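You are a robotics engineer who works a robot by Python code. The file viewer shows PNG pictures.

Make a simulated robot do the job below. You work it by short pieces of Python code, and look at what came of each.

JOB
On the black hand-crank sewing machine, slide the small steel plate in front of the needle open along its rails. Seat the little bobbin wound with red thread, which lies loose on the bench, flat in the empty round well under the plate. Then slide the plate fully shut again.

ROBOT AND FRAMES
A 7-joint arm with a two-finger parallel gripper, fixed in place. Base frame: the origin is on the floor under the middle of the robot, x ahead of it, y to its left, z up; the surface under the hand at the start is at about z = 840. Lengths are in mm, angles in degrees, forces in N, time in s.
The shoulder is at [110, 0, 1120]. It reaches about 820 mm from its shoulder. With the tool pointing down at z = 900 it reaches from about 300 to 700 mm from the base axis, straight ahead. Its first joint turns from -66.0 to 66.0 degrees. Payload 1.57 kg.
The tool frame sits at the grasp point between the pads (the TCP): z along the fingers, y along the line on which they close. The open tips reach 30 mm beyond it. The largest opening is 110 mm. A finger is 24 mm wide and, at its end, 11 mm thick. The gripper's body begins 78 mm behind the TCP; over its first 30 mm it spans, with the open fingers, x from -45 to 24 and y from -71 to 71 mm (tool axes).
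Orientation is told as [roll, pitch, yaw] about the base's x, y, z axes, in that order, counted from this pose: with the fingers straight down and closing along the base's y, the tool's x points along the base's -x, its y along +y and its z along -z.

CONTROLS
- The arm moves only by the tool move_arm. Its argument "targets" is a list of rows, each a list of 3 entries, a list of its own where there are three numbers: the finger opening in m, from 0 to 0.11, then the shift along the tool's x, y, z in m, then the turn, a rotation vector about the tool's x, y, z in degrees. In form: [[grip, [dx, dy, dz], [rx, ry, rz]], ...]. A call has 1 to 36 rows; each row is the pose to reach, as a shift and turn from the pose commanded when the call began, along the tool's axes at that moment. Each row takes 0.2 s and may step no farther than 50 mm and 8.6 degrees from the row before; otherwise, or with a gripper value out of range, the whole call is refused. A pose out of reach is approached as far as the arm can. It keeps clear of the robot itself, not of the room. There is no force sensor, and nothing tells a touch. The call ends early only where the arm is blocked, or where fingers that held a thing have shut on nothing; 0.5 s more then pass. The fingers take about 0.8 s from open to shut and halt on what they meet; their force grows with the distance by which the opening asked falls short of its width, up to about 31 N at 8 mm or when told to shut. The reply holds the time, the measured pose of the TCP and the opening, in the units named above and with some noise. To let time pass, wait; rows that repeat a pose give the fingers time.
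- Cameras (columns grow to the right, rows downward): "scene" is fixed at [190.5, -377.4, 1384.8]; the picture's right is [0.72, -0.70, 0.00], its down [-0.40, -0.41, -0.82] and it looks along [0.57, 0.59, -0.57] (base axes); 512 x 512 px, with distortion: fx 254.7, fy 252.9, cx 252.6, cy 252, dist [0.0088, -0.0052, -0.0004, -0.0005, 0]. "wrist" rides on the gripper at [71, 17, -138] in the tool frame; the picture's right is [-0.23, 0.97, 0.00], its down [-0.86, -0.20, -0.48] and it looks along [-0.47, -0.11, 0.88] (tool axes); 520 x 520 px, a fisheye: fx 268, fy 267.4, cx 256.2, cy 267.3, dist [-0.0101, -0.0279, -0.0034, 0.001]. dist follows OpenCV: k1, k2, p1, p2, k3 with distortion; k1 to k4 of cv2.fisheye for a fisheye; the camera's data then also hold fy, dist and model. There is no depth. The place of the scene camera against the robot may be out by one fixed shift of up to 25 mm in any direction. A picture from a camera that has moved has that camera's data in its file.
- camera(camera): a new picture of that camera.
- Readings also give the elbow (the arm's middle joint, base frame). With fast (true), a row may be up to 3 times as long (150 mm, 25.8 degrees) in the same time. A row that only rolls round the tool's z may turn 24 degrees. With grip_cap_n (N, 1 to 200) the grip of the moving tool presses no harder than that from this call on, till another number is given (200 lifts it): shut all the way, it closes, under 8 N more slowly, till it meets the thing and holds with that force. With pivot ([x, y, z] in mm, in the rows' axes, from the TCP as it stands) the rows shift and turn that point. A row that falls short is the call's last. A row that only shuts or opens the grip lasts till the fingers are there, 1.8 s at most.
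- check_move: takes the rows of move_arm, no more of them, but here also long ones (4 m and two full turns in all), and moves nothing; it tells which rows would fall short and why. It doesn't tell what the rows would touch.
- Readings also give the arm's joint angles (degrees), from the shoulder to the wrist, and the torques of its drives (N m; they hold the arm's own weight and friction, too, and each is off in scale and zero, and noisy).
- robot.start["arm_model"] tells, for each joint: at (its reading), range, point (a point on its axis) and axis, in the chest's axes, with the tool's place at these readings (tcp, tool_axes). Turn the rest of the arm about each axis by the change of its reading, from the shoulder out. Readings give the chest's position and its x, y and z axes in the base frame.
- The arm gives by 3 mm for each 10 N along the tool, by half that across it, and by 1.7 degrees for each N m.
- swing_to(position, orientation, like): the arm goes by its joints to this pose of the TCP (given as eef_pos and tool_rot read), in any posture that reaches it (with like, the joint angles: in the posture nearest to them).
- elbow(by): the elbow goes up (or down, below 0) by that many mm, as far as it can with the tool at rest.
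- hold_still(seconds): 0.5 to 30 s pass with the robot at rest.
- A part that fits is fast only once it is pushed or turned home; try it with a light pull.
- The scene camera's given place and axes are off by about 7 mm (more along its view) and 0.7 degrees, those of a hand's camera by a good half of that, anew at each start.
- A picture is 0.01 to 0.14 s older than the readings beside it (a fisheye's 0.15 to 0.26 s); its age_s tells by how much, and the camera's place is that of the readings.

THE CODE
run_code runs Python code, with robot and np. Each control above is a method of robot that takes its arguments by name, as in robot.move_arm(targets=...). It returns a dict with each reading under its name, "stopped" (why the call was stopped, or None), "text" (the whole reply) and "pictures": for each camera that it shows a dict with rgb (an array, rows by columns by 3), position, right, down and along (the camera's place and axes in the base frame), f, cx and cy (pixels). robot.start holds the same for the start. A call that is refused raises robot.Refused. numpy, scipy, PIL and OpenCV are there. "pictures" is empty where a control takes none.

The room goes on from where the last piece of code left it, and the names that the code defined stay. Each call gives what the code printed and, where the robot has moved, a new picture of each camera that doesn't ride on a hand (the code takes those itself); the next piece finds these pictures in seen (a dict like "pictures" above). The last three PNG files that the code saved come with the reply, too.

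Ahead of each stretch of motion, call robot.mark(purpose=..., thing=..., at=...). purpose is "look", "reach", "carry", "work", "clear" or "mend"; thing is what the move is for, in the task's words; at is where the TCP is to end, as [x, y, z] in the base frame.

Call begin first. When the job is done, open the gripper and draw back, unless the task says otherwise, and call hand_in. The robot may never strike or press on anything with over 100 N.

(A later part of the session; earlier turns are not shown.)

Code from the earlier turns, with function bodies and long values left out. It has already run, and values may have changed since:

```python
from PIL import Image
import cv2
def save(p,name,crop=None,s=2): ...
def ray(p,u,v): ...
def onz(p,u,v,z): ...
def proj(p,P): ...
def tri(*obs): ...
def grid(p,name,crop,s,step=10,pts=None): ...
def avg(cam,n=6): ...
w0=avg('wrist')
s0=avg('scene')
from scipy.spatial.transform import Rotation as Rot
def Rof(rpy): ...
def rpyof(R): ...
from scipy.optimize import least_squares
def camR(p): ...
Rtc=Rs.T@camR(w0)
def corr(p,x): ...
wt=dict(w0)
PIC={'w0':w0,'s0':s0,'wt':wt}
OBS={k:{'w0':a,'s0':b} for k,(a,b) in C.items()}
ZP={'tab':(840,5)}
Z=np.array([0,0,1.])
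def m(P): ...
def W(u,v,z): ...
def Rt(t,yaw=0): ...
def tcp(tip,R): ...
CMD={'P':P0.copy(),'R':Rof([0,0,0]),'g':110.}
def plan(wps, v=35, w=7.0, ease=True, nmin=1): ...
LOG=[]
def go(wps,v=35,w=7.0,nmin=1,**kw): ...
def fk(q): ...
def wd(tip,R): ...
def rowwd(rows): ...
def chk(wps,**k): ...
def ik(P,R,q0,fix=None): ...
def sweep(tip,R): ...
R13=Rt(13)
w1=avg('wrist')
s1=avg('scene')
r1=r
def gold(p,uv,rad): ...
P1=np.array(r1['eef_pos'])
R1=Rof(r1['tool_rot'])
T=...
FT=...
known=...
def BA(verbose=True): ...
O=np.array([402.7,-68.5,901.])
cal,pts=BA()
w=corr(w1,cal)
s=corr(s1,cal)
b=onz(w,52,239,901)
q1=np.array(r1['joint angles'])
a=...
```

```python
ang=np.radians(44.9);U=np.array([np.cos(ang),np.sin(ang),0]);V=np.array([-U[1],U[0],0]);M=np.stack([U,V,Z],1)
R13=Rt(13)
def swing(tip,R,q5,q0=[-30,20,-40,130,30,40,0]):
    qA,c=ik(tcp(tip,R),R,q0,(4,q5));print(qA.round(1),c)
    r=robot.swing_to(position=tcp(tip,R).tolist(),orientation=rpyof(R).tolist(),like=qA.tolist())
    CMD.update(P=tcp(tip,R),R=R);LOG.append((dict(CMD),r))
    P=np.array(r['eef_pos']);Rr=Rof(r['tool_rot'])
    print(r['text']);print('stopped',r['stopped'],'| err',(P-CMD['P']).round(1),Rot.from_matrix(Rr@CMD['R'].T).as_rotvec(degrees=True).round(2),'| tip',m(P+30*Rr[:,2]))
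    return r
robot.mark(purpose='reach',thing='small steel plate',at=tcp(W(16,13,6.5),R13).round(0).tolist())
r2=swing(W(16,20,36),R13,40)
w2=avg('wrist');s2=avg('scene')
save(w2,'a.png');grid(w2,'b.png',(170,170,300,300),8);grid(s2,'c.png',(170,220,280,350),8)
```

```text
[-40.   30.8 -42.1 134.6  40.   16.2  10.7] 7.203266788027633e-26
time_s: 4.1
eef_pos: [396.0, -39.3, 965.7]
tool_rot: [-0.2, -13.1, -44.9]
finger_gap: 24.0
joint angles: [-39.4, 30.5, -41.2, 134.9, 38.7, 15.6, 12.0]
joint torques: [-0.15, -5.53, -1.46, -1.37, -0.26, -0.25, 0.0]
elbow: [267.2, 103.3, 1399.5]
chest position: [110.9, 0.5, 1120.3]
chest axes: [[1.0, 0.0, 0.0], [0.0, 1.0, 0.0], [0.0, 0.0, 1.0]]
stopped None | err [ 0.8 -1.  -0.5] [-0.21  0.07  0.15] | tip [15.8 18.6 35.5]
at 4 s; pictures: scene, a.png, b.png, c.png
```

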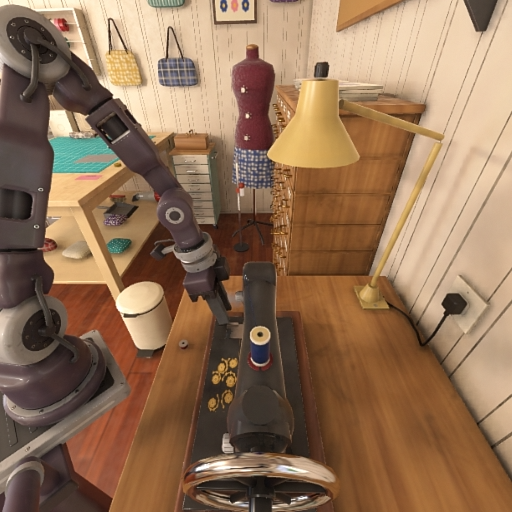

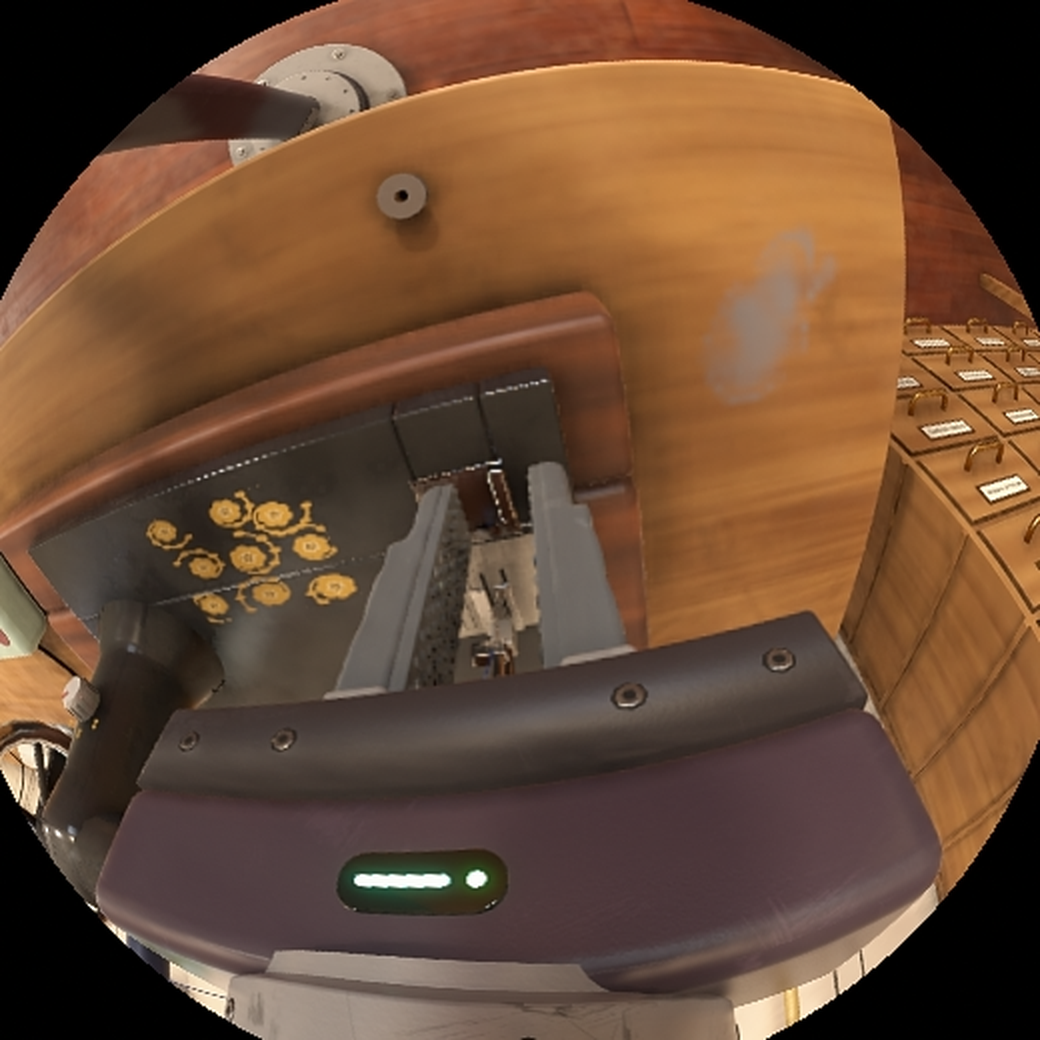

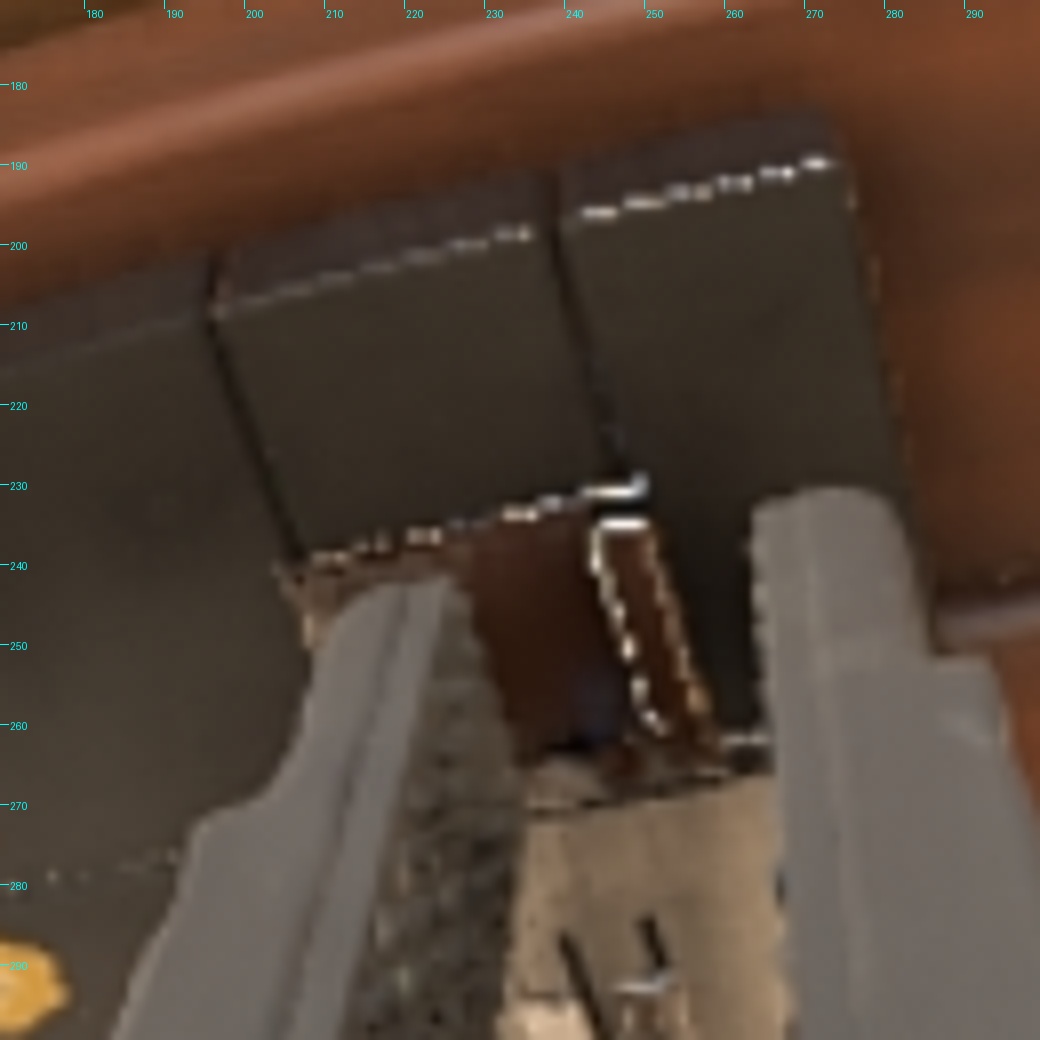

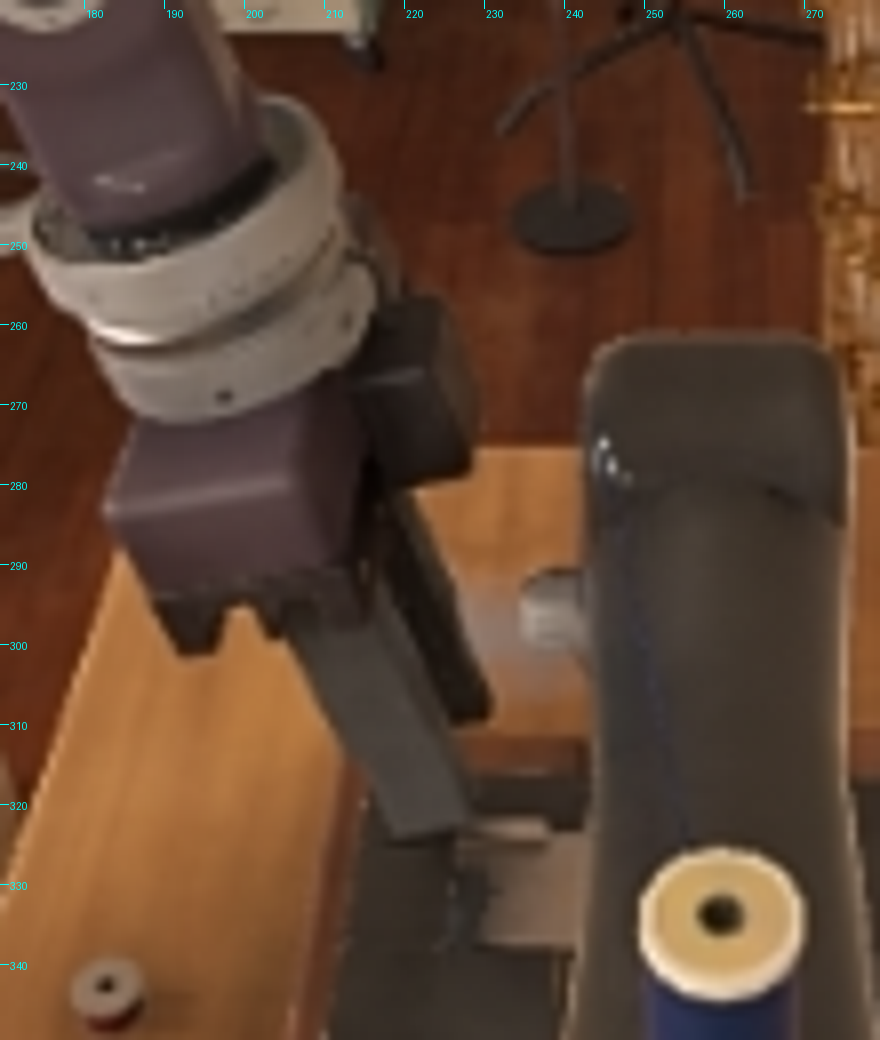

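```python
PIC['w2']=w2;PIC['s2']=s2
P2=np.array(r2['eef_pos']);R2=Rof(r2['tool_rot'])
def dark(p,uv,rad=3.5):
    g=p['rgb'].astype(float).mean(2);yy,xx=np.mgrid[:g.shape[0],:g.shape[1]];c=np.array(uv,float)
    for i in range(10):
        mk=np.hypot(xx-c[0],yy-c[1])<rad+1.5; k=np.clip(np.percentile(g[mk],85)-g-8,0,30)*mk;c=np.array([(k*xx).sum(),(k*yy).sum()])/k.sum()
    return tuple(c)
w=corr(w2,cal)
for k in ['bob','bed','rib','rail1','rail2','f1','f2','f3','f4','pl1']: print(k,proj(w,pts[k]).round(1))
OBS['bob']['w2']=dark(w2,(200.5,97.5));OBS['bob']['w1']=dark(w1,(219.3,103.8));print(OBS['bob'])
OBS['rib']['w2']=(247,234.8);OBS['rail1']['w2']=(196,208.7);OBS['rail2']['w2']=(238.7,197.6);OBS['bed']['w2']=(275,189);OBS['pl1']['w2']=(203.7,240.4)
for nm in ['f1','f2','f3','f4']:
    for c in ['w0','w1','w2']:
        pc=corr(PIC[c],cal);rad=268*10.5/np.linalg.norm(pts[nm]-pc['position'])
        OBS[nm][c]=gold(PIC[c],proj(pc,pts[nm])[0],rad)
cal,pts=BA()
w=corr(w2,cal)
for uv in [(243.3,235.5),(250.8,234.3),(250.3,261.5),(258.3,259)]: print(m(onz(w,*uv,pts['rib'][2])))
def ortho(p,z,u0,u1,v0,v1,res):
    uu,vv=np.meshgrid(np.arange(u0,u1,res),np.arange(v1,v0,-res))
    Pw=O+np.stack([uu.ravel(),vv.ravel(),np.full(uu.size,z)],1)@M.T
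    uv=proj(p,Pw).astype(np.float32)
    return cv2.remap(p['rgb'],uv[:,0].reshape(uu.shape),uv[:,1].reshape(uu.shape),cv2.INTER_CUBIC)
ims=[ortho(corr(PIC[c],cal),0.3,-290,60,-40,60,1/3) for c in ['w0','w1','w2']]
for im in ims: im[39,::6]=[0,255,0]
Image.fromarray(np.vstack(ims)).save('a.png')
# box corner in tool frame
def intool(p,P,R):
    q=dict(p);q['position']=R.T@(p['position']-P)
    for k in['right','down','along']: q[k]=R.T@p[k]
    return q
a=intool(corr(s1,cal),P1,R1);b=intool(corr(s2,cal),P2,R2)
print('box low near',tri((a,212,239.5),(b,228,278.7)),'top near',tri((a,203.5,221.5),(b,222.5,266)))
for p,uv in((a,(212,239.5)),(b,(228,278.7)),(a,(214.3,230)),(b,(229.5,269))):
    o,d=ray(p,*uv)
    print([(o+d*(y-o[1])/d[1]).round(1) for y in(-20,-15,15,20)])
grid(w2,'b.png',(180,80,225,130),16,5)
```

```text
bob [[201.6  92.7]]
bed [[275.6 185.4]]
rib [[247.8 231.6]]
rail1 [[197.2 203.4]]
rail2 [[240. 194.]]
f1 [[ 80.6 261.4]]
f2 [[166.7 288.2]]
f3 [[156.6 268.3]]
f4 [[106.2 297.2]]
pl1 [[205.1 235.6]]
{'w0': (354, 117.2), 's0': (182.9, 342.5), 'w1': (np.float64(219.45152354570638), np.float64(104.04432132963989)), 'w2': (np.float64(200.1363220494053), np.float64(97.66148215919488))}
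cal [  3.89  -9.24   1.23  -0.64   0.47  -0.27 -11.68   4.89  16.26   0.
  -0.97  -0.08  -0.37   1.12] cost 68.39459187631903
[[-0.7, -0.6], [-0.7, -0.6], [-0.5, 1.3], [0.2, 2.0], [0.2, -0.4], [-0.0, 0.4]]
s0 [ 0.7 -0.2] s0 [ 0.9 -0.6] s0 [-0.5 -0.1] s0 [0.1 0.4] s0 [0.8 0. ] s1 [-0.2 -0. ] s1 [-1.3  0.1] s1 [-0.9  0.4] 
bob [319.1  19.1 856.7] [  2.7 121.1 -44.3] {'w0': [-0.1, 0.1], 's0': [0.0, -0.1], 'w1': [-0.7, 2.1], 'w2': [0.2, -0.5]}
pl1 [376.6 -70.  907.6] [-19.6  17.4   6.6] {'w0': [0.1, -0.2], 's0': [-0.2, 0.1], 'w1': [-0.4, 1.9], 'w2': [0.5, -0.3]}
bed [401.1  -5.8 902.8] [43.1 45.6  1.8] {'w0': [0.2, 0.5], 's0': [-0.6, 0.3], 'w1': [-0.4, 0.9], 'w2': [0.2, -0.3]}
tab [467.5 236.4 840.2] [261.1 170.3 -60.8] {'w0': [0.0, -0.8], 's0': [0.1, 0.3], 'w1': [0.3, 0.1]}
spool [ 319.1 -232.5 1129.1] [-175.   -57.2  228.1] {'w0': [-0.0, 0.2], 's0': [-0.3, 0.1]}
knob [ 409.3  -75.3 1015.8] [-1.000e-01 -9.400e+00  1.148e+02] {'w0': [0.2, 0.1], 's0': [0.7, -0.2], 'w1': [-0.3, -0.1]}
rib [401.2 -44.8 913.6] [15.7 17.9 12.6] {'w0': [0.0, -0.3], 's0': [-0.6, 0.5], 'w1': [-0.0, 1.0], 'w2': [0.3, -0.1]}
pl2 [402.4 -95.4 906.8] [-19.2 -18.8   5.8] {'w0': [-0.2, -0.7], 'w1': [0.4, 0.2]}
np1 [ 398.7 -106.6  902.8] [-29.8 -24.1   1.8] {'w0': [-0.1, -0.4], 'w1': [0.2, 0.1]}
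rail1 [359.1 -49.1 903.7] [-17.2  44.6   2.7] {'w0': [0.1, -0.7], 'w1': [-0.1, 2.2], 'w2': [0.3, -0.3]}
rail2 [382.1 -24.8 904.3] [16.3 45.5  3.3] {'w0': [-0.0, -0.9], 'w1': [-0.2, 1.1], 'w2': [0.4, -0.2]}
f1 [ 279.3 -159.   906.4] [-151.3   23.     5.4] {'w0': [0.1, -0.1], 'w1': [-0.1, 1.8], 's0': [0.2, -0.0], 'w2': [0.0, -0.3]}
f2 [ 369.6 -144.8  909.2] [-77.3 -30.7   8.2] {'w0': [-0.0, -0.6], 'w1': [0.2, 1.8], 'w2': [0.0, -0.2]}
f3 [ 353.1 -125.4  905.5] [-75.3  -5.3   4.5] {'w0': [-0.0, -0.2], 'w1': [-0.1, 2.2], 's0': [-0.0, -0.1], 'w2': [0.2, -0.2]}
f4 [ 314.9 -195.6  908.5] [-151.9  -28.     7.5] {'w0': [0.1, 0.0], 'w1': [-0.1, 2.2], 'w2': [0.0, -0.3]}
[12.6 17.9 12.6]
[18.3 17.5 12.6]
[11.9 -8.8 12.6]
[18.8 -7.9 12.6]
box low near (array([-39.5,  -6.2, -77.1]), [0.4, 0.4]) top near (array([ -44.1,  -23.8, -121.6]), [1.1, 1.1])
[array([-44. , -20. , -84.8]), array([-42.2, -15. , -82. ]), array([-31.7,  15. , -65. ]), array([-29.9,  20. , -62.2])]
[array([-44.8, -20. , -88.3]), array([-43.1, -15. , -84.3]), array([-32.4,  15. , -60.1]), array([-30.7,  20. , -56. ])]
[array([ -53.4,  -20. , -101.2]), array([-51.7, -15. , -98.6]), array([-42.,  15., -83.]), array([-40.3,  20. , -80.4])]
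[array([ -54.1,  -20. , -109.9]), array([ -52.5,  -15. , -106.1]), array([-42.6,  15. , -83.7]), array([-41.,  20., -80.])]
at 4 s; pictures: a.png, b.png
```

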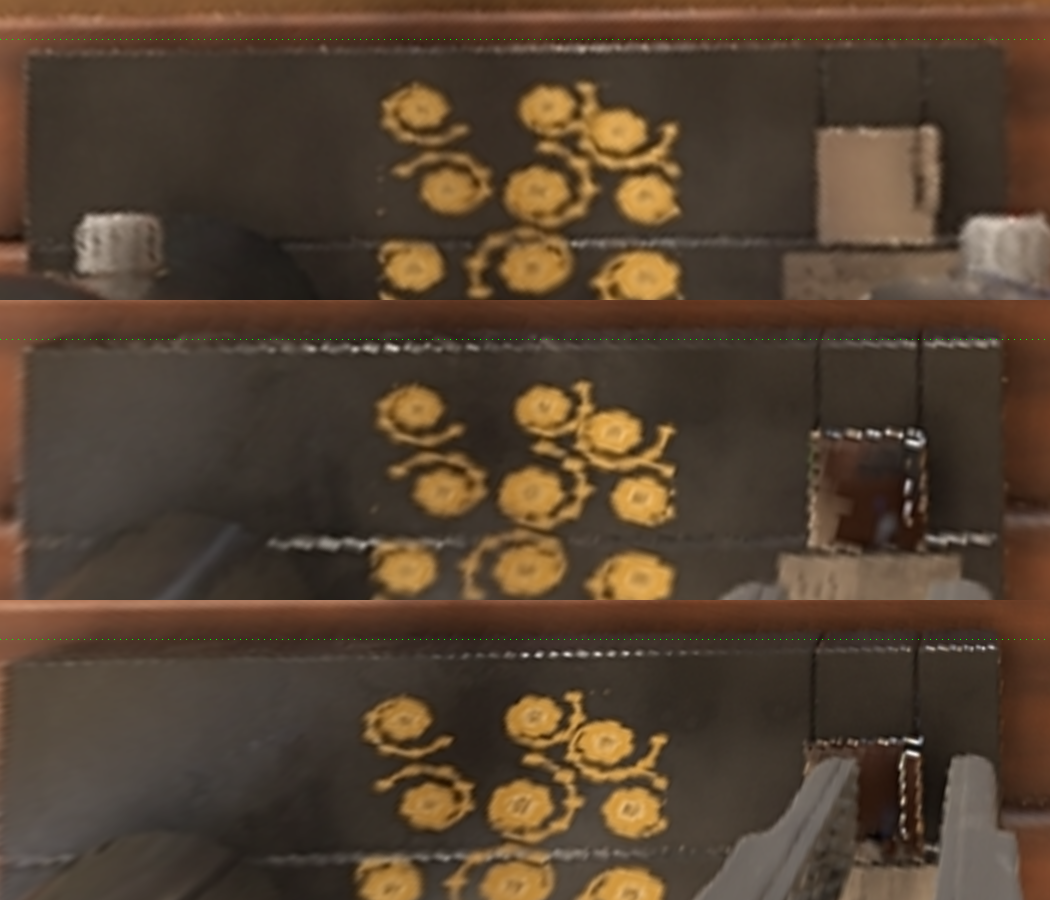

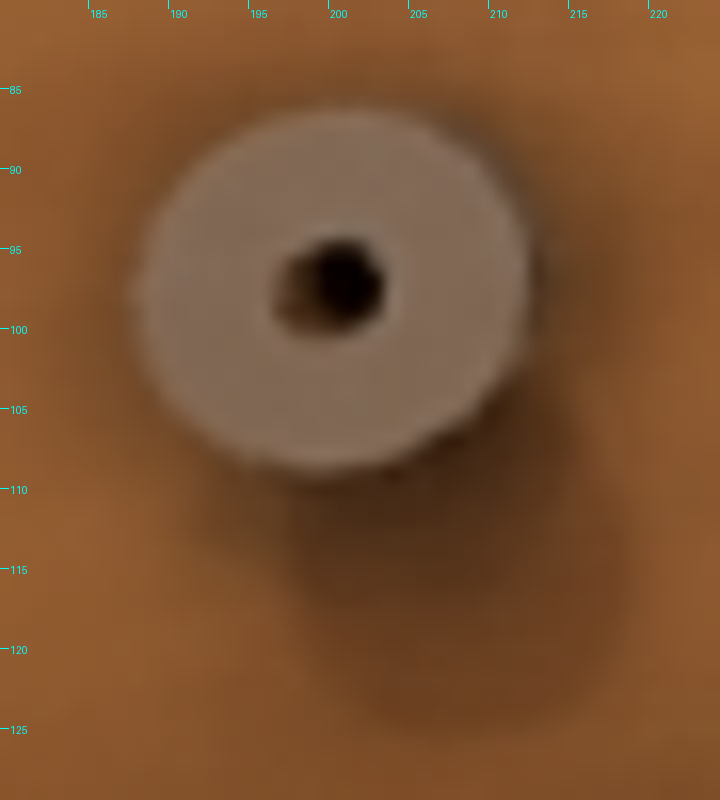

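```python
print(R2.T@(w2['position']-P2), Rot.from_matrix((R2.T@camR(w2))@Rtc.T).as_rotvec(degrees=True), Rot.from_matrix((R1.T@camR(w1))@Rtc.T).as_rotvec(degrees=True))
ptc=wt['position']
def toolof(p):
    R=camR(p)@Rtc.T;return p['position']-R@ptc,R
def perturb(p,e):
    P,R=toolof(p);D=Rot.from_rotvec(e[3:],degrees=True).as_matrix();q=dict(p)
    q['position']=P+e[:3]+D@(p['position']-P)
    for k in['right','down','along']: q[k]=D@p[k]
    return q
SAMEZ=['f1','f2','f3','f4','f5','f6','f7','f8','rail1','rail2','bed']
def BA(verbose=True,sp=1.2,sr=.35):
    names=list(OBS);ws=[k for k in PIC if k[0]=='w' and k!='wt'];n0=15+6*len(ws)
    x0=np.concatenate([np.zeros(n0)]+[tri(*[(PIC[c],*uv) for c,uv in OBS[k].items()])[0] if k not in pts else pts[k] for k in names])
    x0[:14]=cal
    def cams(x): return {k:corr(perturb(p,x[15+6*ws.index(k):21+6*ws.index(k)]) if k in ws else p,x) for k,p in PIC.items()}
    def ft(x,cs): return [proj(cs['wt'],(sx*(12+x[12]),sy*(g/2+x[13]),30))[0]-uv for g,sx,sy,uv in FT]
    byc={c:[(i,OBS[k][c],(.3 if k[0]=='f' or k=='bob' else .6)) for i,k in enumerate(names) if c in OBS[k]] for c in PIC}
    def f(x):
        cs=cams(x);X=x[n0:].reshape(-1,3)
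        r=[x[0:3]/4,x[3:6]/.4,x[6:9]/15,x[9:12]/.6,x[12:14]/1.5,x[15:n0]/np.tile([sp]*3+[sr]*3,len(ws))]
        r+=[e/.5 for e in ft(x,cs)]
        for c,P,uv in known: r.append((proj(cs[c],P)[0]-uv)/1.2)
        for c,l in byc.items():
            if l: r.append(((proj(cs[c],X[[a[0] for a in l]])-np.array([a[1] for a in l]))/np.array([a[2] for a in l])[:,None]).ravel())
        for i,k in enumerate(names):
            if k in ZP: r.append([(X[i,2]-ZP[k][0])/ZP[k][1]])
            if k in SAMEZ: r.append([(X[i,2]-901-x[14])/.4])
        return np.concatenate(r)
    s=least_squares(f,x0,loss='soft_l1',f_scale=2)
    x=s.x; P_={k:x[n0+3*i:n0+3+3*i] for i,k in enumerate(names)};cs=cams(x)
    E={k:x[15+6*i:21+6*i] for i,k in enumerate(ws)}
    print('cal',x[:15].round(2),'cost',s.cost)
    for k in ws:
        P,R=toolof(perturb(PIC[k],E[k]));Pn,Rn=toolof(PIC[k]);print(k,E[k].round(2),'tip',m(P+30*R[:,2]),'read',m(Pn+30*Rn[:,2]))
    if verbose:
        print(np.round(ft(x,cs),1).tolist())
        for k in names: print(k,m(P_[k]).tolist(),{c:(proj(cs[c],P_[k])[0]-uv).round(1).tolist() for c,uv in OBS[k].items()})
    return x[:14],P_,cs,E
for nm,u,v in [('f5',-109,24),('f6',-85,16),('f7',-113,-5),('f8',-143,-4)]:
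    OBS[nm]={};pts[nm]=W(u,v,0)
    for c in ['w0','w1','w2']:
        pc=corr(PIC[c],cal);rad=268*10.5/np.linalg.norm(pts[nm]-pc['position'])
        OBS[nm][c]=gold(PIC[c],proj(pc,pts[nm])[0],rad)
cal,pts,CS,E=BA(False)
# refine the flower matches by correlation in the bed plane
def match(c,ref,P,half=17,res=.25):
    u,v,z=M.T@(P-O)
    def g(k):
        im=ortho(CS[k],z,u-half,u+half,v-half,v+half,res).astype(np.float32);return cv2.GaussianBlur(im[...,0]-im[...,2],(0,0),3)
    Wm=np.eye(2,3,dtype=np.float32)
    cc,Wm=cv2.findTransformECC(g(ref),g(c),Wm,cv2.MOTION_TRANSLATION,(3,100,1e-6),None,1)
    return tuple(proj(CS[c],W(u+Wm[0,2]*res,v-Wm[1,2]*res,z))[0]),cc
FL=[k for k in OBS if k[0]=='f']
for it in range(2):
    for nm in FL:
        OBS[nm]={'w1':tuple(proj(CS['w1'],pts[nm])[0])}
        for c in ['w0','w2']+(['s0'] if nm in('f1','f5','f6') else []): OBS[nm][c],cc=match(c,'w1',pts[nm])
    cal,pts,CS,E=BA(it==1)
ims=[ortho(CS[c],pts['f1'][2]-901,-290,60,-40,60,1/3) for c in ['w0','w1','w2']]
for im in ims: im[39,::6]=[0,255,0]
Image.fromarray(np.vstack(ims)).save('a.png')
for uv in [(243.3,235.5),(250.8,234.3),(250.3,261.5),(258.3,259)]: print(m(onz(CS['w2'],*uv,pts['rib'][2])))
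```

```text
[  71.60412391   16.44526228 -140.54341958] [-0.09526322  0.0451725   0.05696973] [-0.01348314  0.04523901  0.01368461]
cal [  4.69  -5.97   0.95   0.26   0.12   0.38 -13.76   2.67  10.95  -0.2
  -0.65   0.45  -0.62   1.23   2.26] cost 35.809246351215265
w0 [-0.1  -0.31 -0.25 -0.01 -0.19  0.04] tip [-81.1 -72.1 250.3] read [-80.8 -71.9 250.5]
w1 [ 0.24 -0.72  0.39 -0.29 -0.11  0.11] tip [ 13.   38.8 126.9] read [ 13.4  39.7 126.4]
w2 [-0.22  0.76 -0.38  0.75  0.26 -0.12] tip [16.6 20.2 35.4] read [16.  19.2 35.8]
cal [  4.61  -6.15   0.91   0.2    0.14   0.38 -13.57   2.06  12.56  -0.31
  -0.64   0.58  -0.61   1.23   2.47] cost 19.891536109054798
w0 [-0.16 -0.34  0.12 -0.04 -0.16  0.08] tip [-81.1 -72.1 250.6] read [-80.8 -71.9 250.5]
w1 [ 0.23 -0.77  0.22 -0.3  -0.08  0.1 ] tip [ 12.9  38.8 126.7] read [ 13.4  39.7 126.4]
w2 [-0.37  0.7  -0.64  0.67  0.18 -0.1 ] tip [16.4 20.2 35.1] read [16.  19.2 35.8]
cal [  4.61  -6.15   0.91   0.21   0.14   0.38 -13.56   2.07  12.57  -0.31
  -0.64   0.58  -0.61   1.23   2.47] cost 19.88380595777848
w0 [-0.16 -0.34  0.12 -0.04 -0.16  0.08] tip [-81.1 -72.1 250.7] read [-80.8 -71.9 250.5]
w1 [ 0.23 -0.77  0.22 -0.3  -0.07  0.1 ] tip [ 12.9  38.8 126.7] read [ 13.4  39.7 126.4]
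w2 [-0.37  0.71 -0.64  0.67  0.18 -0.1 ] tip [16.4 20.2 35.1] read [16.  19.2 35.8]
[[-0.1, 0.2], [-0.2, -0.3], [-0.7, 0.1], [0.5, 0.3], [0.3, -0.3], [0.2, -0.0]]
bob [4.2, 124.0, -46.8] {'w0': [0.0, 0.2], 's0': [0.0, 0.0], 'w1': [-0.1, 0.1], 'w2': [-0.0, -0.1]}
pl1 [-19.6, 18.9, 4.9] {'w0': [0.1, -0.1], 's0': [-0.2, 0.2], 'w1': [-0.2, 0.3], 'w2': [0.3, -0.1]}
bed [43.7, 46.6, 2.3] {'w0': [0.6, 0.7], 's0': [-0.7, -0.2], 'w1': [0.0, -0.2], 'w2': [-0.3, 0.3]}
tab [264.4, 169.3, -61.6] {'w0': [0.1, -0.2], 's0': [0.3, -0.1], 'w1': [-0.0, 0.0]}
spool [-175.7, -56.3, 228.8] {'w0': [0.0, -0.0], 's0': [0.0, -0.0]}
knob [-1.0, -9.2, 115.9] {'w0': [0.1, -0.1], 's0': [0.7, -0.4], 'w1': [-0.2, -0.1]}
rib [15.7, 18.6, 11.4] {'w0': [-0.0, -0.0], 's0': [-0.5, 0.5], 'w1': [0.3, -0.2], 'w2': [0.0, 0.3]}
pl2 [-20.0, -17.8, 6.3] {'w0': [-0.1, -0.4], 'w1': [0.3, 0.1]}
np1 [-30.6, -22.8, 2.2] {'w0': [-0.0, -0.1], 'w1': [0.1, 0.0]}
rail1 [-16.7, 46.7, 2.4] {'w0': [0.5, -0.6], 'w1': [0.2, 0.6], 'w2': [-0.1, -0.0]}
rail2 [16.7, 46.5, 2.4] {'w0': [0.0, -0.6], 'w1': [0.2, -0.1], 'w2': [0.1, 0.2]}
f1 [-152.5, 26.2, 2.3] {'w1': [-0.0, 0.0], 'w0': [0.1, 0.1], 'w2': [-0.1, 0.1], 's0': [-0.0, -0.1]}
f2 [-79.0, -30.3, 2.7] {'w1': [0.1, -0.0], 'w0': [-0.2, -0.0], 'w2': [0.0, -0.1]}
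f3 [-75.5, -2.6, 2.6] {'w1': [0.0, -0.0], 'w0': [-0.1, -0.0], 'w2': [0.0, -0.1]}
f4 [-154.1, -25.5, 2.5] {'w1': [-0.0, 0.0], 'w0': [-0.0, -0.0], 'w2': [0.0, -0.0]}
f5 [-106.4, 25.2, 2.5] {'w1': [-0.0, -0.0], 'w0': [-0.0, 0.1], 'w2': [-0.0, 0.0], 's0': [-0.0, 0.0]}
f6 [-87.2, 16.5, 2.5] {'w1': [0.0, -0.1], 'w0': [-0.1, 0.0], 'w2': [-0.0, -0.0], 's0': [0.0, -0.0]}
f7 [-111.9, -2.6, 2.5] {'w1': [-0.0, -0.0], 'w0': [-0.0, 0.0], 'w2': [0.0, -0.0]}
f8 [-139.5, 0.4, 2.4] {'w1': [-0.0, 0.0], 'w0': [0.0, 0.0], 'w2': [0.0, 0.0]}
[12.9 19.  11.4]
[18.7 18.6 11.4]
[12.  -7.3 11.4]
[18.9 -6.5 11.4]
at 4 s; pictures: a.png
```

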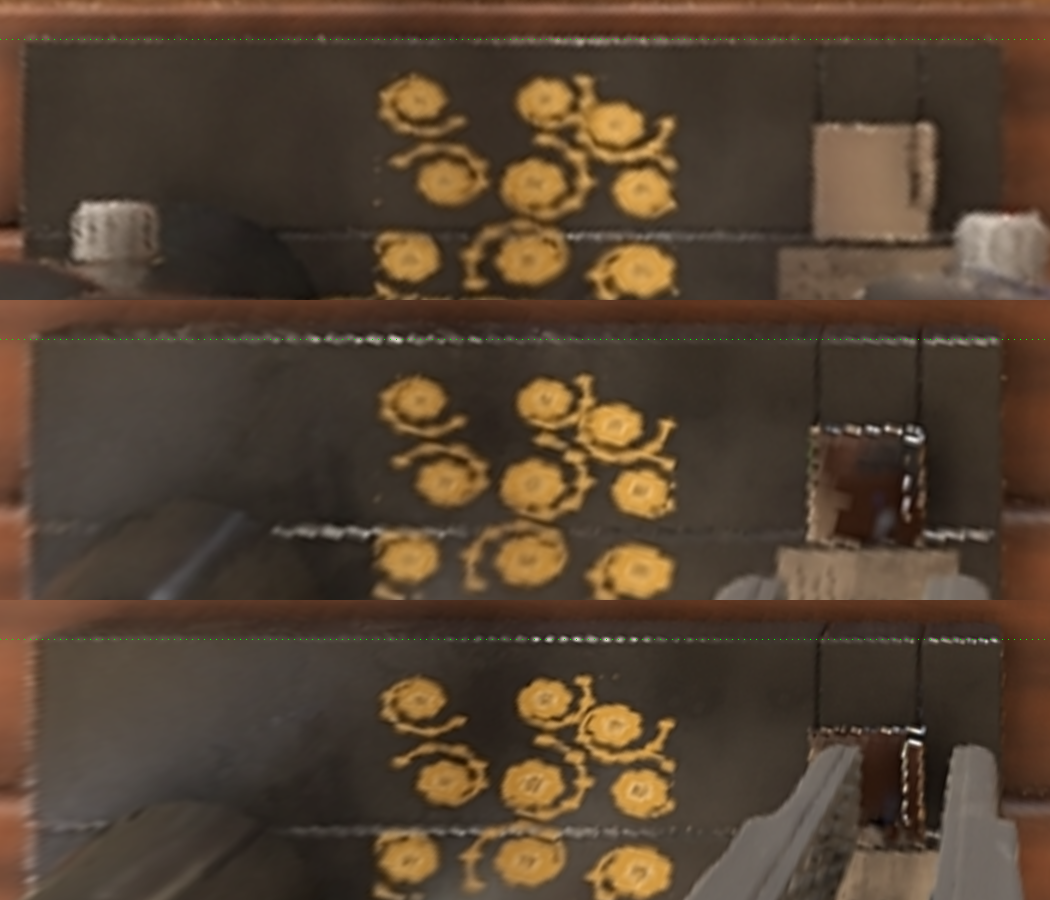

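```python
r3=go([(tcp(W(15.4,13,8.8),R13),R13,16)],v=9)
w3=avg('wrist');s3=avg('scene')
def locate(p,ref='w2',verbose=True,extra=True):
    # true hand pose from the bed's pattern
    e=np.zeros(6)
    for it in range(3):
        CS['tmp']=corr(perturb(p,e),cal);ob=[]
        for nm in FL:
            try:
                uv,cc=match('tmp',ref,pts[nm])
                if cc>.85: ob.append((pts[nm],uv,.25))
            except cv2.error: pass
        if extra is True: ob.append((pts['bob'],dark(p,proj(CS['tmp'],pts['bob'])[0]),.25))
        elif extra: ob+=[(pts[k],uv,.6) for k,uv in extra.items()]
        def f(e):
            c=corr(perturb(p,e),cal)
            return np.concatenate([e/np.array([1.5]*3+[.5]*3)]+[(proj(c,P)[0]-uv)/sg for P,uv,sg in ob])
        s=least_squares(f,e,loss='soft_l1',f_scale=2);e=s.x
    P,R=toolof(perturb(p,e))
    print('n',len(ob),'cost',round(s.cost,1),'e',e.round(2),'true tip',m(P+30*R[:,2]),'cmd tip',m(CMD['P']+30*CMD['R'][:,2]),'rot err(uvz)',(M.T@Rot.from_matrix(R@CMD['R'].T).as_rotvec(degrees=True)).round(2))
    return corr(perturb(p,e),cal),P,R
c3,_,_=locate(w3)
grid(w3,'b.png',(170,170,300,300),8,10,proj(c3,[pts[k] for k in('rib','rail1','rail2','bed','pl1')]));grid(s3,'c.png',(170,220,280,350),8)
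```

```text
time_s: 5.3
eef_pos: [400.1, -43.6, 939.6]
tool_rot: [-0.1, -13.1, -44.9]
finger_gap: 17.0
joint angles: [-30.1, 33.8, -30.9, 134.7, 43.3, 9.4, 7.3]
joint torques: [0.49, -6.74, -0.98, -1.17, -0.18, -0.27, -0.01]
elbow: [294.9, 92.1, 1387.8]
joints allow a turn about the tool's z of: [200.0, -250.0]
chest position: [110.9, 0.5, 1120.3]
chest axes: [[1.0, 0.0, 0.0], [0.0, 1.0, 0.0], [0.0, 0.0, 1.0]]
stopped None | err [0.4 0.  0.6] [-0.14 -0.    0.18] | tip [15.7 12.7  9.4]
n 9 cost 2.6 e [ 1.75 -0.5   3.06 -0.18 -0.2   0.02] true tip [15.8 11.7 11.3] cmd tip [15.4 13.   8.8] rot err(uvz) [-0.41  0.23  0.23]
at 5 s; pictures: scene, b.png, c.png
```

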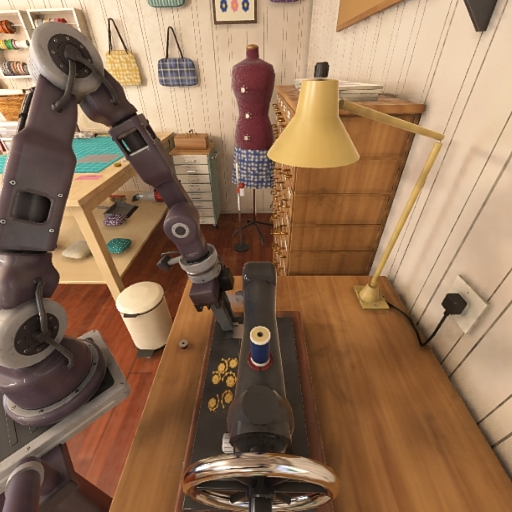

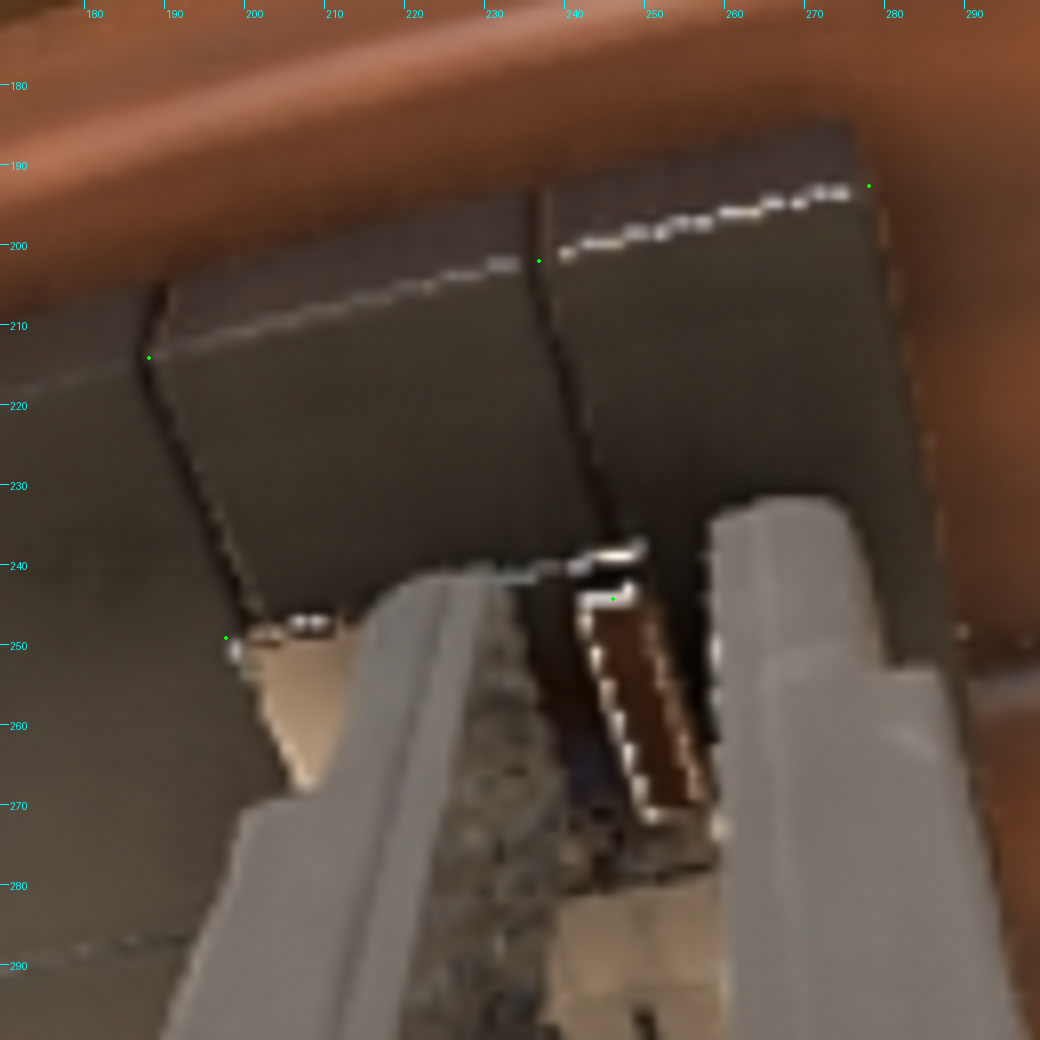

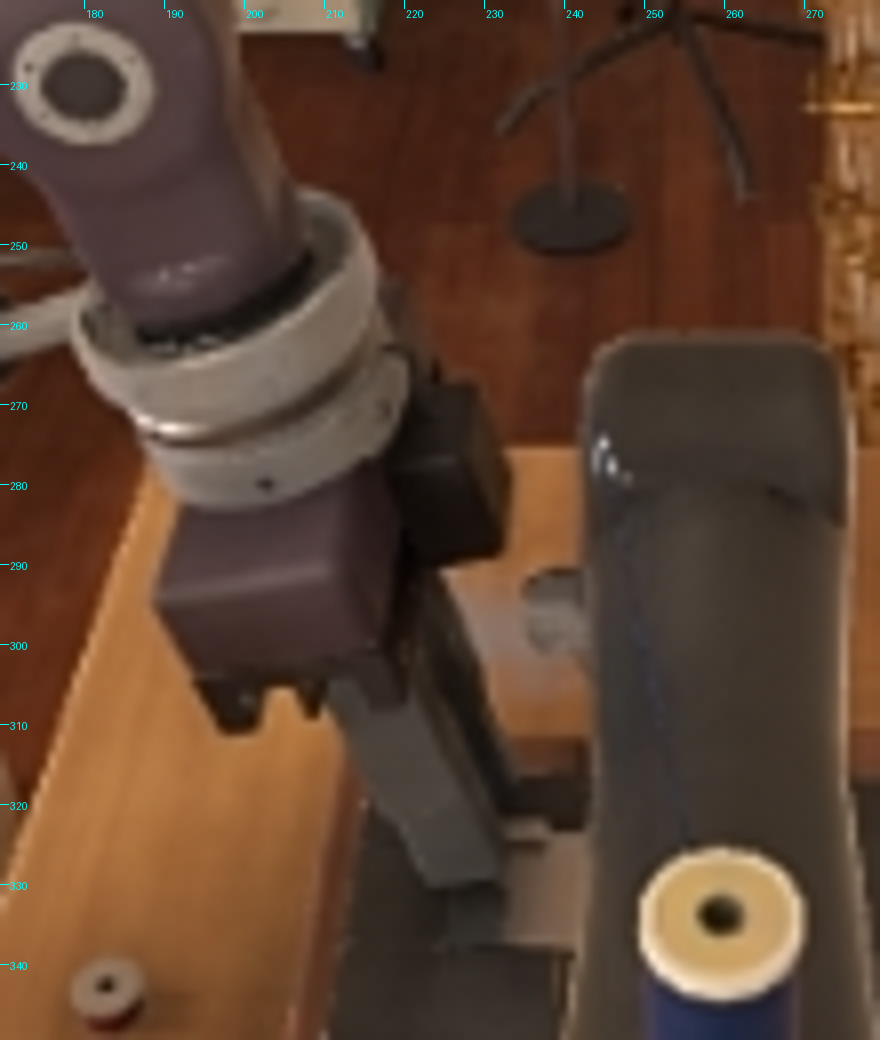

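```python
def addview(k,p,c,ref='w1',extra={}):
    PIC[k]=p;CS[k]=c
    for nm in FL:
        try:
            uv,cc=match(k,ref,pts[nm])
            if cc>.85: OBS[nm][k]=uv
        except cv2.error: pass
    for nm,uv in extra.items(): OBS.setdefault(nm,{})[k]=uv
addview('w3',w3,c3,extra={'bob':dark(w3,proj(c3,pts['bob'])[0]),'rib':(245.8,244),'rail1':(187.4,214.2),'rail2':(236.5,201.8),'bed':(278,192.6)})
cal,pts,CS,E=BA(True)
print(w3['position'],toolof(w3)[0],rpyof(toolof(w3)[1]))
```

```text
cal [  4.87  -5.92   0.72   0.27   0.07   0.35 -13.69   1.24  11.15  -0.43
  -0.64   0.6   -0.61   1.28   1.33] cost 23.151870680519387
w0 [-0.3  -0.34  0.07 -0.01 -0.14  0.09] tip [-81.2 -72.  250.6] read [-80.8 -71.9 250.5]
w1 [-0.04 -0.52 -0.33 -0.25 -0.02  0.11] tip [ 12.9  39.2 126.1] read [ 13.4  39.7 126.4]
w2 [-0.9   1.03 -1.46  0.72  0.19 -0.08] tip [16.3 20.9 34.3] read [16.  19.2 35.8]
w3 [ 1.47 -0.32  1.92 -0.09  0.   -0.03] tip [15.7 12.2 10.2] read [14.9 13.5  8.2]
[[-0.1, 0.2], [-0.2, -0.3], [-0.7, 0.1], [0.5, 0.3], [0.3, -0.3], [0.2, -0.0]]
bob [4.0, 124.8, -48.1] {'w0': [0.0, 0.3], 's0': [0.0, 0.0], 'w1': [-0.1, 0.1], 'w2': [-0.0, -0.1], 'w3': [-0.0, -0.0]}
pl1 [-19.8, 19.4, 3.7] {'w0': [0.1, -0.1], 's0': [-0.2, 0.2], 'w1': [-0.2, 0.3], 'w2': [0.3, -0.1]}
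bed [43.6, 47.2, 1.2] {'w0': [0.6, 0.7], 's0': [-0.7, -0.2], 'w1': [0.0, -0.1], 'w2': [-0.3, 0.3], 'w3': [-0.0, -0.0]}
tab [264.6, 170.2, -62.6] {'w0': [0.2, -0.2], 's0': [0.3, -0.1], 'w1': [-0.1, 0.0]}
spool [-175.9, -56.2, 228.7] {'w0': [0.0, -0.0], 's0': [0.0, -0.0]}
knob [-1.0, -8.9, 115.2] {'w0': [0.1, -0.1], 's0': [0.6, -0.4], 'w1': [-0.2, -0.1]}
rib [15.5, 19.2, 10.2] {'w0': [-0.1, -0.1], 's0': [-0.5, 0.6], 'w1': [0.2, -0.3], 'w2': [-0.0, 0.1], 'w3': [0.1, 0.2]}
pl2 [-20.3, -17.4, 5.1] {'w0': [-0.1, -0.4], 'w1': [0.3, 0.1]}
np1 [-30.9, -22.4, 1.0] {'w0': [-0.0, -0.1], 'w1': [0.1, 0.0]}
rail1 [-17.1, 47.3, 1.3] {'w0': [0.4, -0.7], 'w1': [0.0, 0.6], 'w2': [-0.3, 0.0], 'w3': [0.3, -0.1]}
rail2 [16.5, 47.1, 1.3] {'w0': [0.0, -0.7], 'w1': [0.1, -0.1], 'w2': [0.0, 0.1], 'w3': [0.1, 0.1]}
f1 [-153.2, 26.7, 1.2] {'w1': [-0.0, 0.0], 'w0': [0.0, 0.1], 'w2': [-0.1, 0.1], 's0': [0.0, -0.1], 'w3': [0.0, -0.0]}
f2 [-79.4, -29.9, 1.5] {'w1': [0.1, -0.0], 'w0': [-0.2, -0.0], 'w2': [0.1, -0.1], 'w3': [-0.1, 0.0]}
f3 [-75.9, -2.1, 1.4] {'w1': [0.0, -0.0], 'w0': [-0.1, -0.0], 'w2': [0.1, -0.1], 'w3': [-0.0, 0.0]}
f4 [-154.7, -25.1, 1.3] {'w1': [-0.1, -0.0], 'w0': [0.0, -0.0], 'w2': [0.0, -0.0], 'w3': [0.1, 0.0]}
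f5 [-106.9, 25.7, 1.4] {'w1': [-0.0, -0.1], 'w0': [-0.0, 0.1], 'w2': [-0.0, -0.0], 's0': [-0.0, 0.0], 'w3': [-0.0, 0.0]}
f6 [-87.6, 17.0, 1.4] {'w1': [0.1, -0.1], 'w0': [-0.1, 0.0], 'w2': [0.0, -0.0], 's0': [0.0, -0.0], 'w3': [-0.1, 0.0]}
f7 [-112.5, -2.1, 1.4] {'w1': [-0.0, -0.0], 'w0': [-0.0, 0.0], 'w2': [0.0, -0.0], 'w3': [0.0, 0.0]}
f8 [-140.1, 0.9, 1.3] {'w1': [-0.0, -0.0], 'w0': [0.0, -0.0], 'w2': [-0.0, 0.0], 'w3': [0.0, 0.0]}
[ 339.2   39.9 1058.5] [398.99219108 -43.5531753  938.44538152] [ -0.25475075 -13.13929767 -44.83508876]
at 5 s; pictures: none, as the robot has not moved
```

```python
def grip(g,**kw):
    r=robot.move_arm(targets=[[g/1000,[0,0,0],[0,0,0]]],**kw);CMD['g']=g;print(r['text']);return r
r=go([(tcp(W(15.3,13,5.6),R13),R13,16)],v=9)
r4=grip(0,grip_cap_n=20)
w4=avg('wrist');c4,_,_=locate(w4)
grid(w4,'b.png',(170,170,300,300),8,10,proj(c4,[pts[k] for k in('rib','rail1','rail2','bed','pl1')]))
chk([(tcp(W(15.4,43,5.6),R13),R13,0)],v=5)
```

```text
time_s: 5.9
eef_pos: [399.7, -43.5, 936.4]
tool_rot: [-0.2, -13.2, -44.9]
finger_gap: 17.0
joint angles: [-28.9, 34.2, -29.7, 134.6, 43.8, 8.7, 6.7]
joint torques: [-0.04, -6.96, -1.08, -0.98, -0.26, -0.21, 0.01]
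elbow: [301.9, 90.5, 1382.7]
joints allow a turn about the tool's z of: [200.0, -250.0]
chest position: [110.9, 0.5, 1120.3]
chest axes: [[1.0, 0.0, 0.0], [0.0, 1.0, 0.0], [0.0, 0.0, 1.0]]
stopped None | err [0.1 0.2 0.6] [-0.28 -0.    0.15] | tip [15.4 13.   6.2]
time_s: 6.8
eef_pos: [399.2, -44.0, 936.4]
tool_rot: [-0.3, -13.2, -44.9]
finger_gap: 4.9
joint angles: [-28.9, 34.2, -29.8, 134.7, 43.7, 8.7, 6.8]
joint torques: [0.03, -6.96, -0.66, -1.67, -0.18, -0.28, 0.0]
elbow: [301.9, 90.5, 1382.7]
joints allow a turn about the tool's z of: [200.0, -250.0]
chest position: [110.9, 0.5, 1120.3]
chest axes: [[1.0, 0.0, 0.0], [0.0, 1.0, 0.0], [0.0, 0.0, 1.0]]
n 9 cost 0.3 e [ 0.52 -0.27 -0.36 -0.03 -0.22  0.17] true tip [14.6 10.7  5.1] cmd tip [15.3 13.   5.6] rot err(uvz) [-0.33  0.17  0.18]
[255, 252, 249, 246, 243, 240, 237, 236]
every row is in reach
at 7 s; pictures: scene, b.png
```

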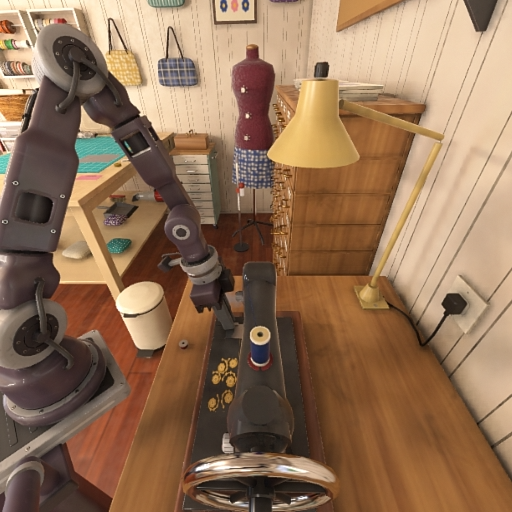

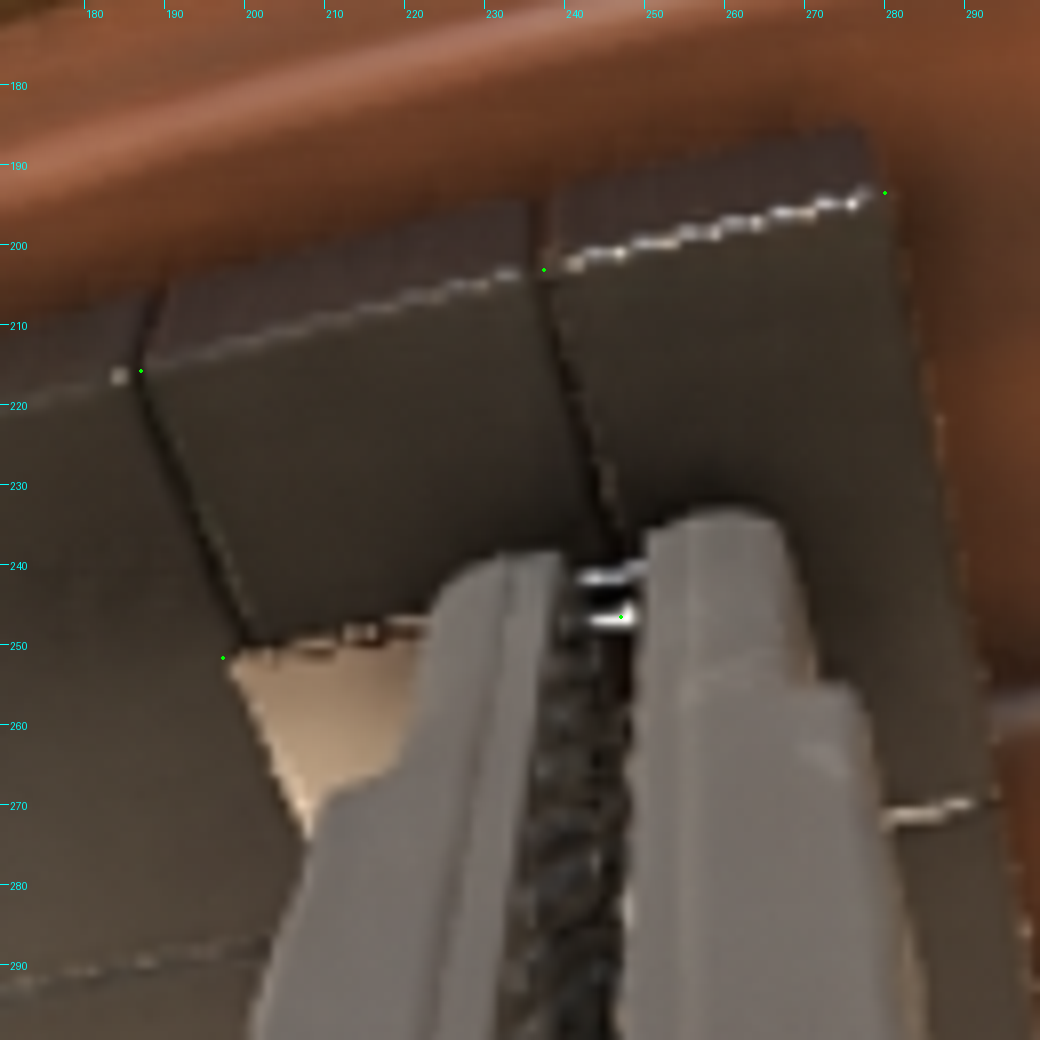

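```python
robot.mark(purpose='work',thing='small steel plate',at=tcp(W(15.4,47,5.6),R13).round(0).tolist())
r5=go([(tcp(W(15.4,47,5.6),R13),R13,0)],v=5)
w5=avg('wrist');s5=avg('scene');c5,_,_=locate(w5)
grid(w5,'b.png',(170,210,300,340),8,10,proj(c5,[pts[k] for k in('rail1','rail2','bed','np1')]));grid(s5,'c.png',(170,270,260,360),11)
```

```text
time_s: 8.3
eef_pos: [381.4, -24.3, 935.9]
tool_rot: [0.1, -13.1, -45.1]
finger_gap: 0.4
joint angles: [-32.6, 32.7, -28.2, 138.7, 46.7, 5.7, 8.1]
joint torques: [0.26, -6.79, -0.83, -0.77, -0.13, -0.28, 0.03]
elbow: [284.7, 97.1, 1390.7]
joints allow a turn about the tool's z of: [200.0, -230.0]
chest position: [110.9, 0.5, 1120.3]
chest axes: [[1.0, 0.0, 0.0], [0.0, 1.0, 0.0], [0.0, 0.0, 1.0]]
stopped in row 7: the held thing left the tool; the commanded pose is now the measured one
stopped stopped in row 7: the held thing left the tool; the commanded pose is now the measured one | err [ 5.7 -4.7  0.1] [-0.   -0.14  0.02] | tip [16.2 39.5  5.7]
n 9 cost 4.3 e [ 3.28 -3.53 -0.21 -0.11 -0.14  0.05] true tip [15.4 35.1  4. ] cmd tip [15.4 47.   5.6] rot err(uvz) [-0.31 -0.08  0.11]
at 8 s; pictures: scene, b.png, c.png
```

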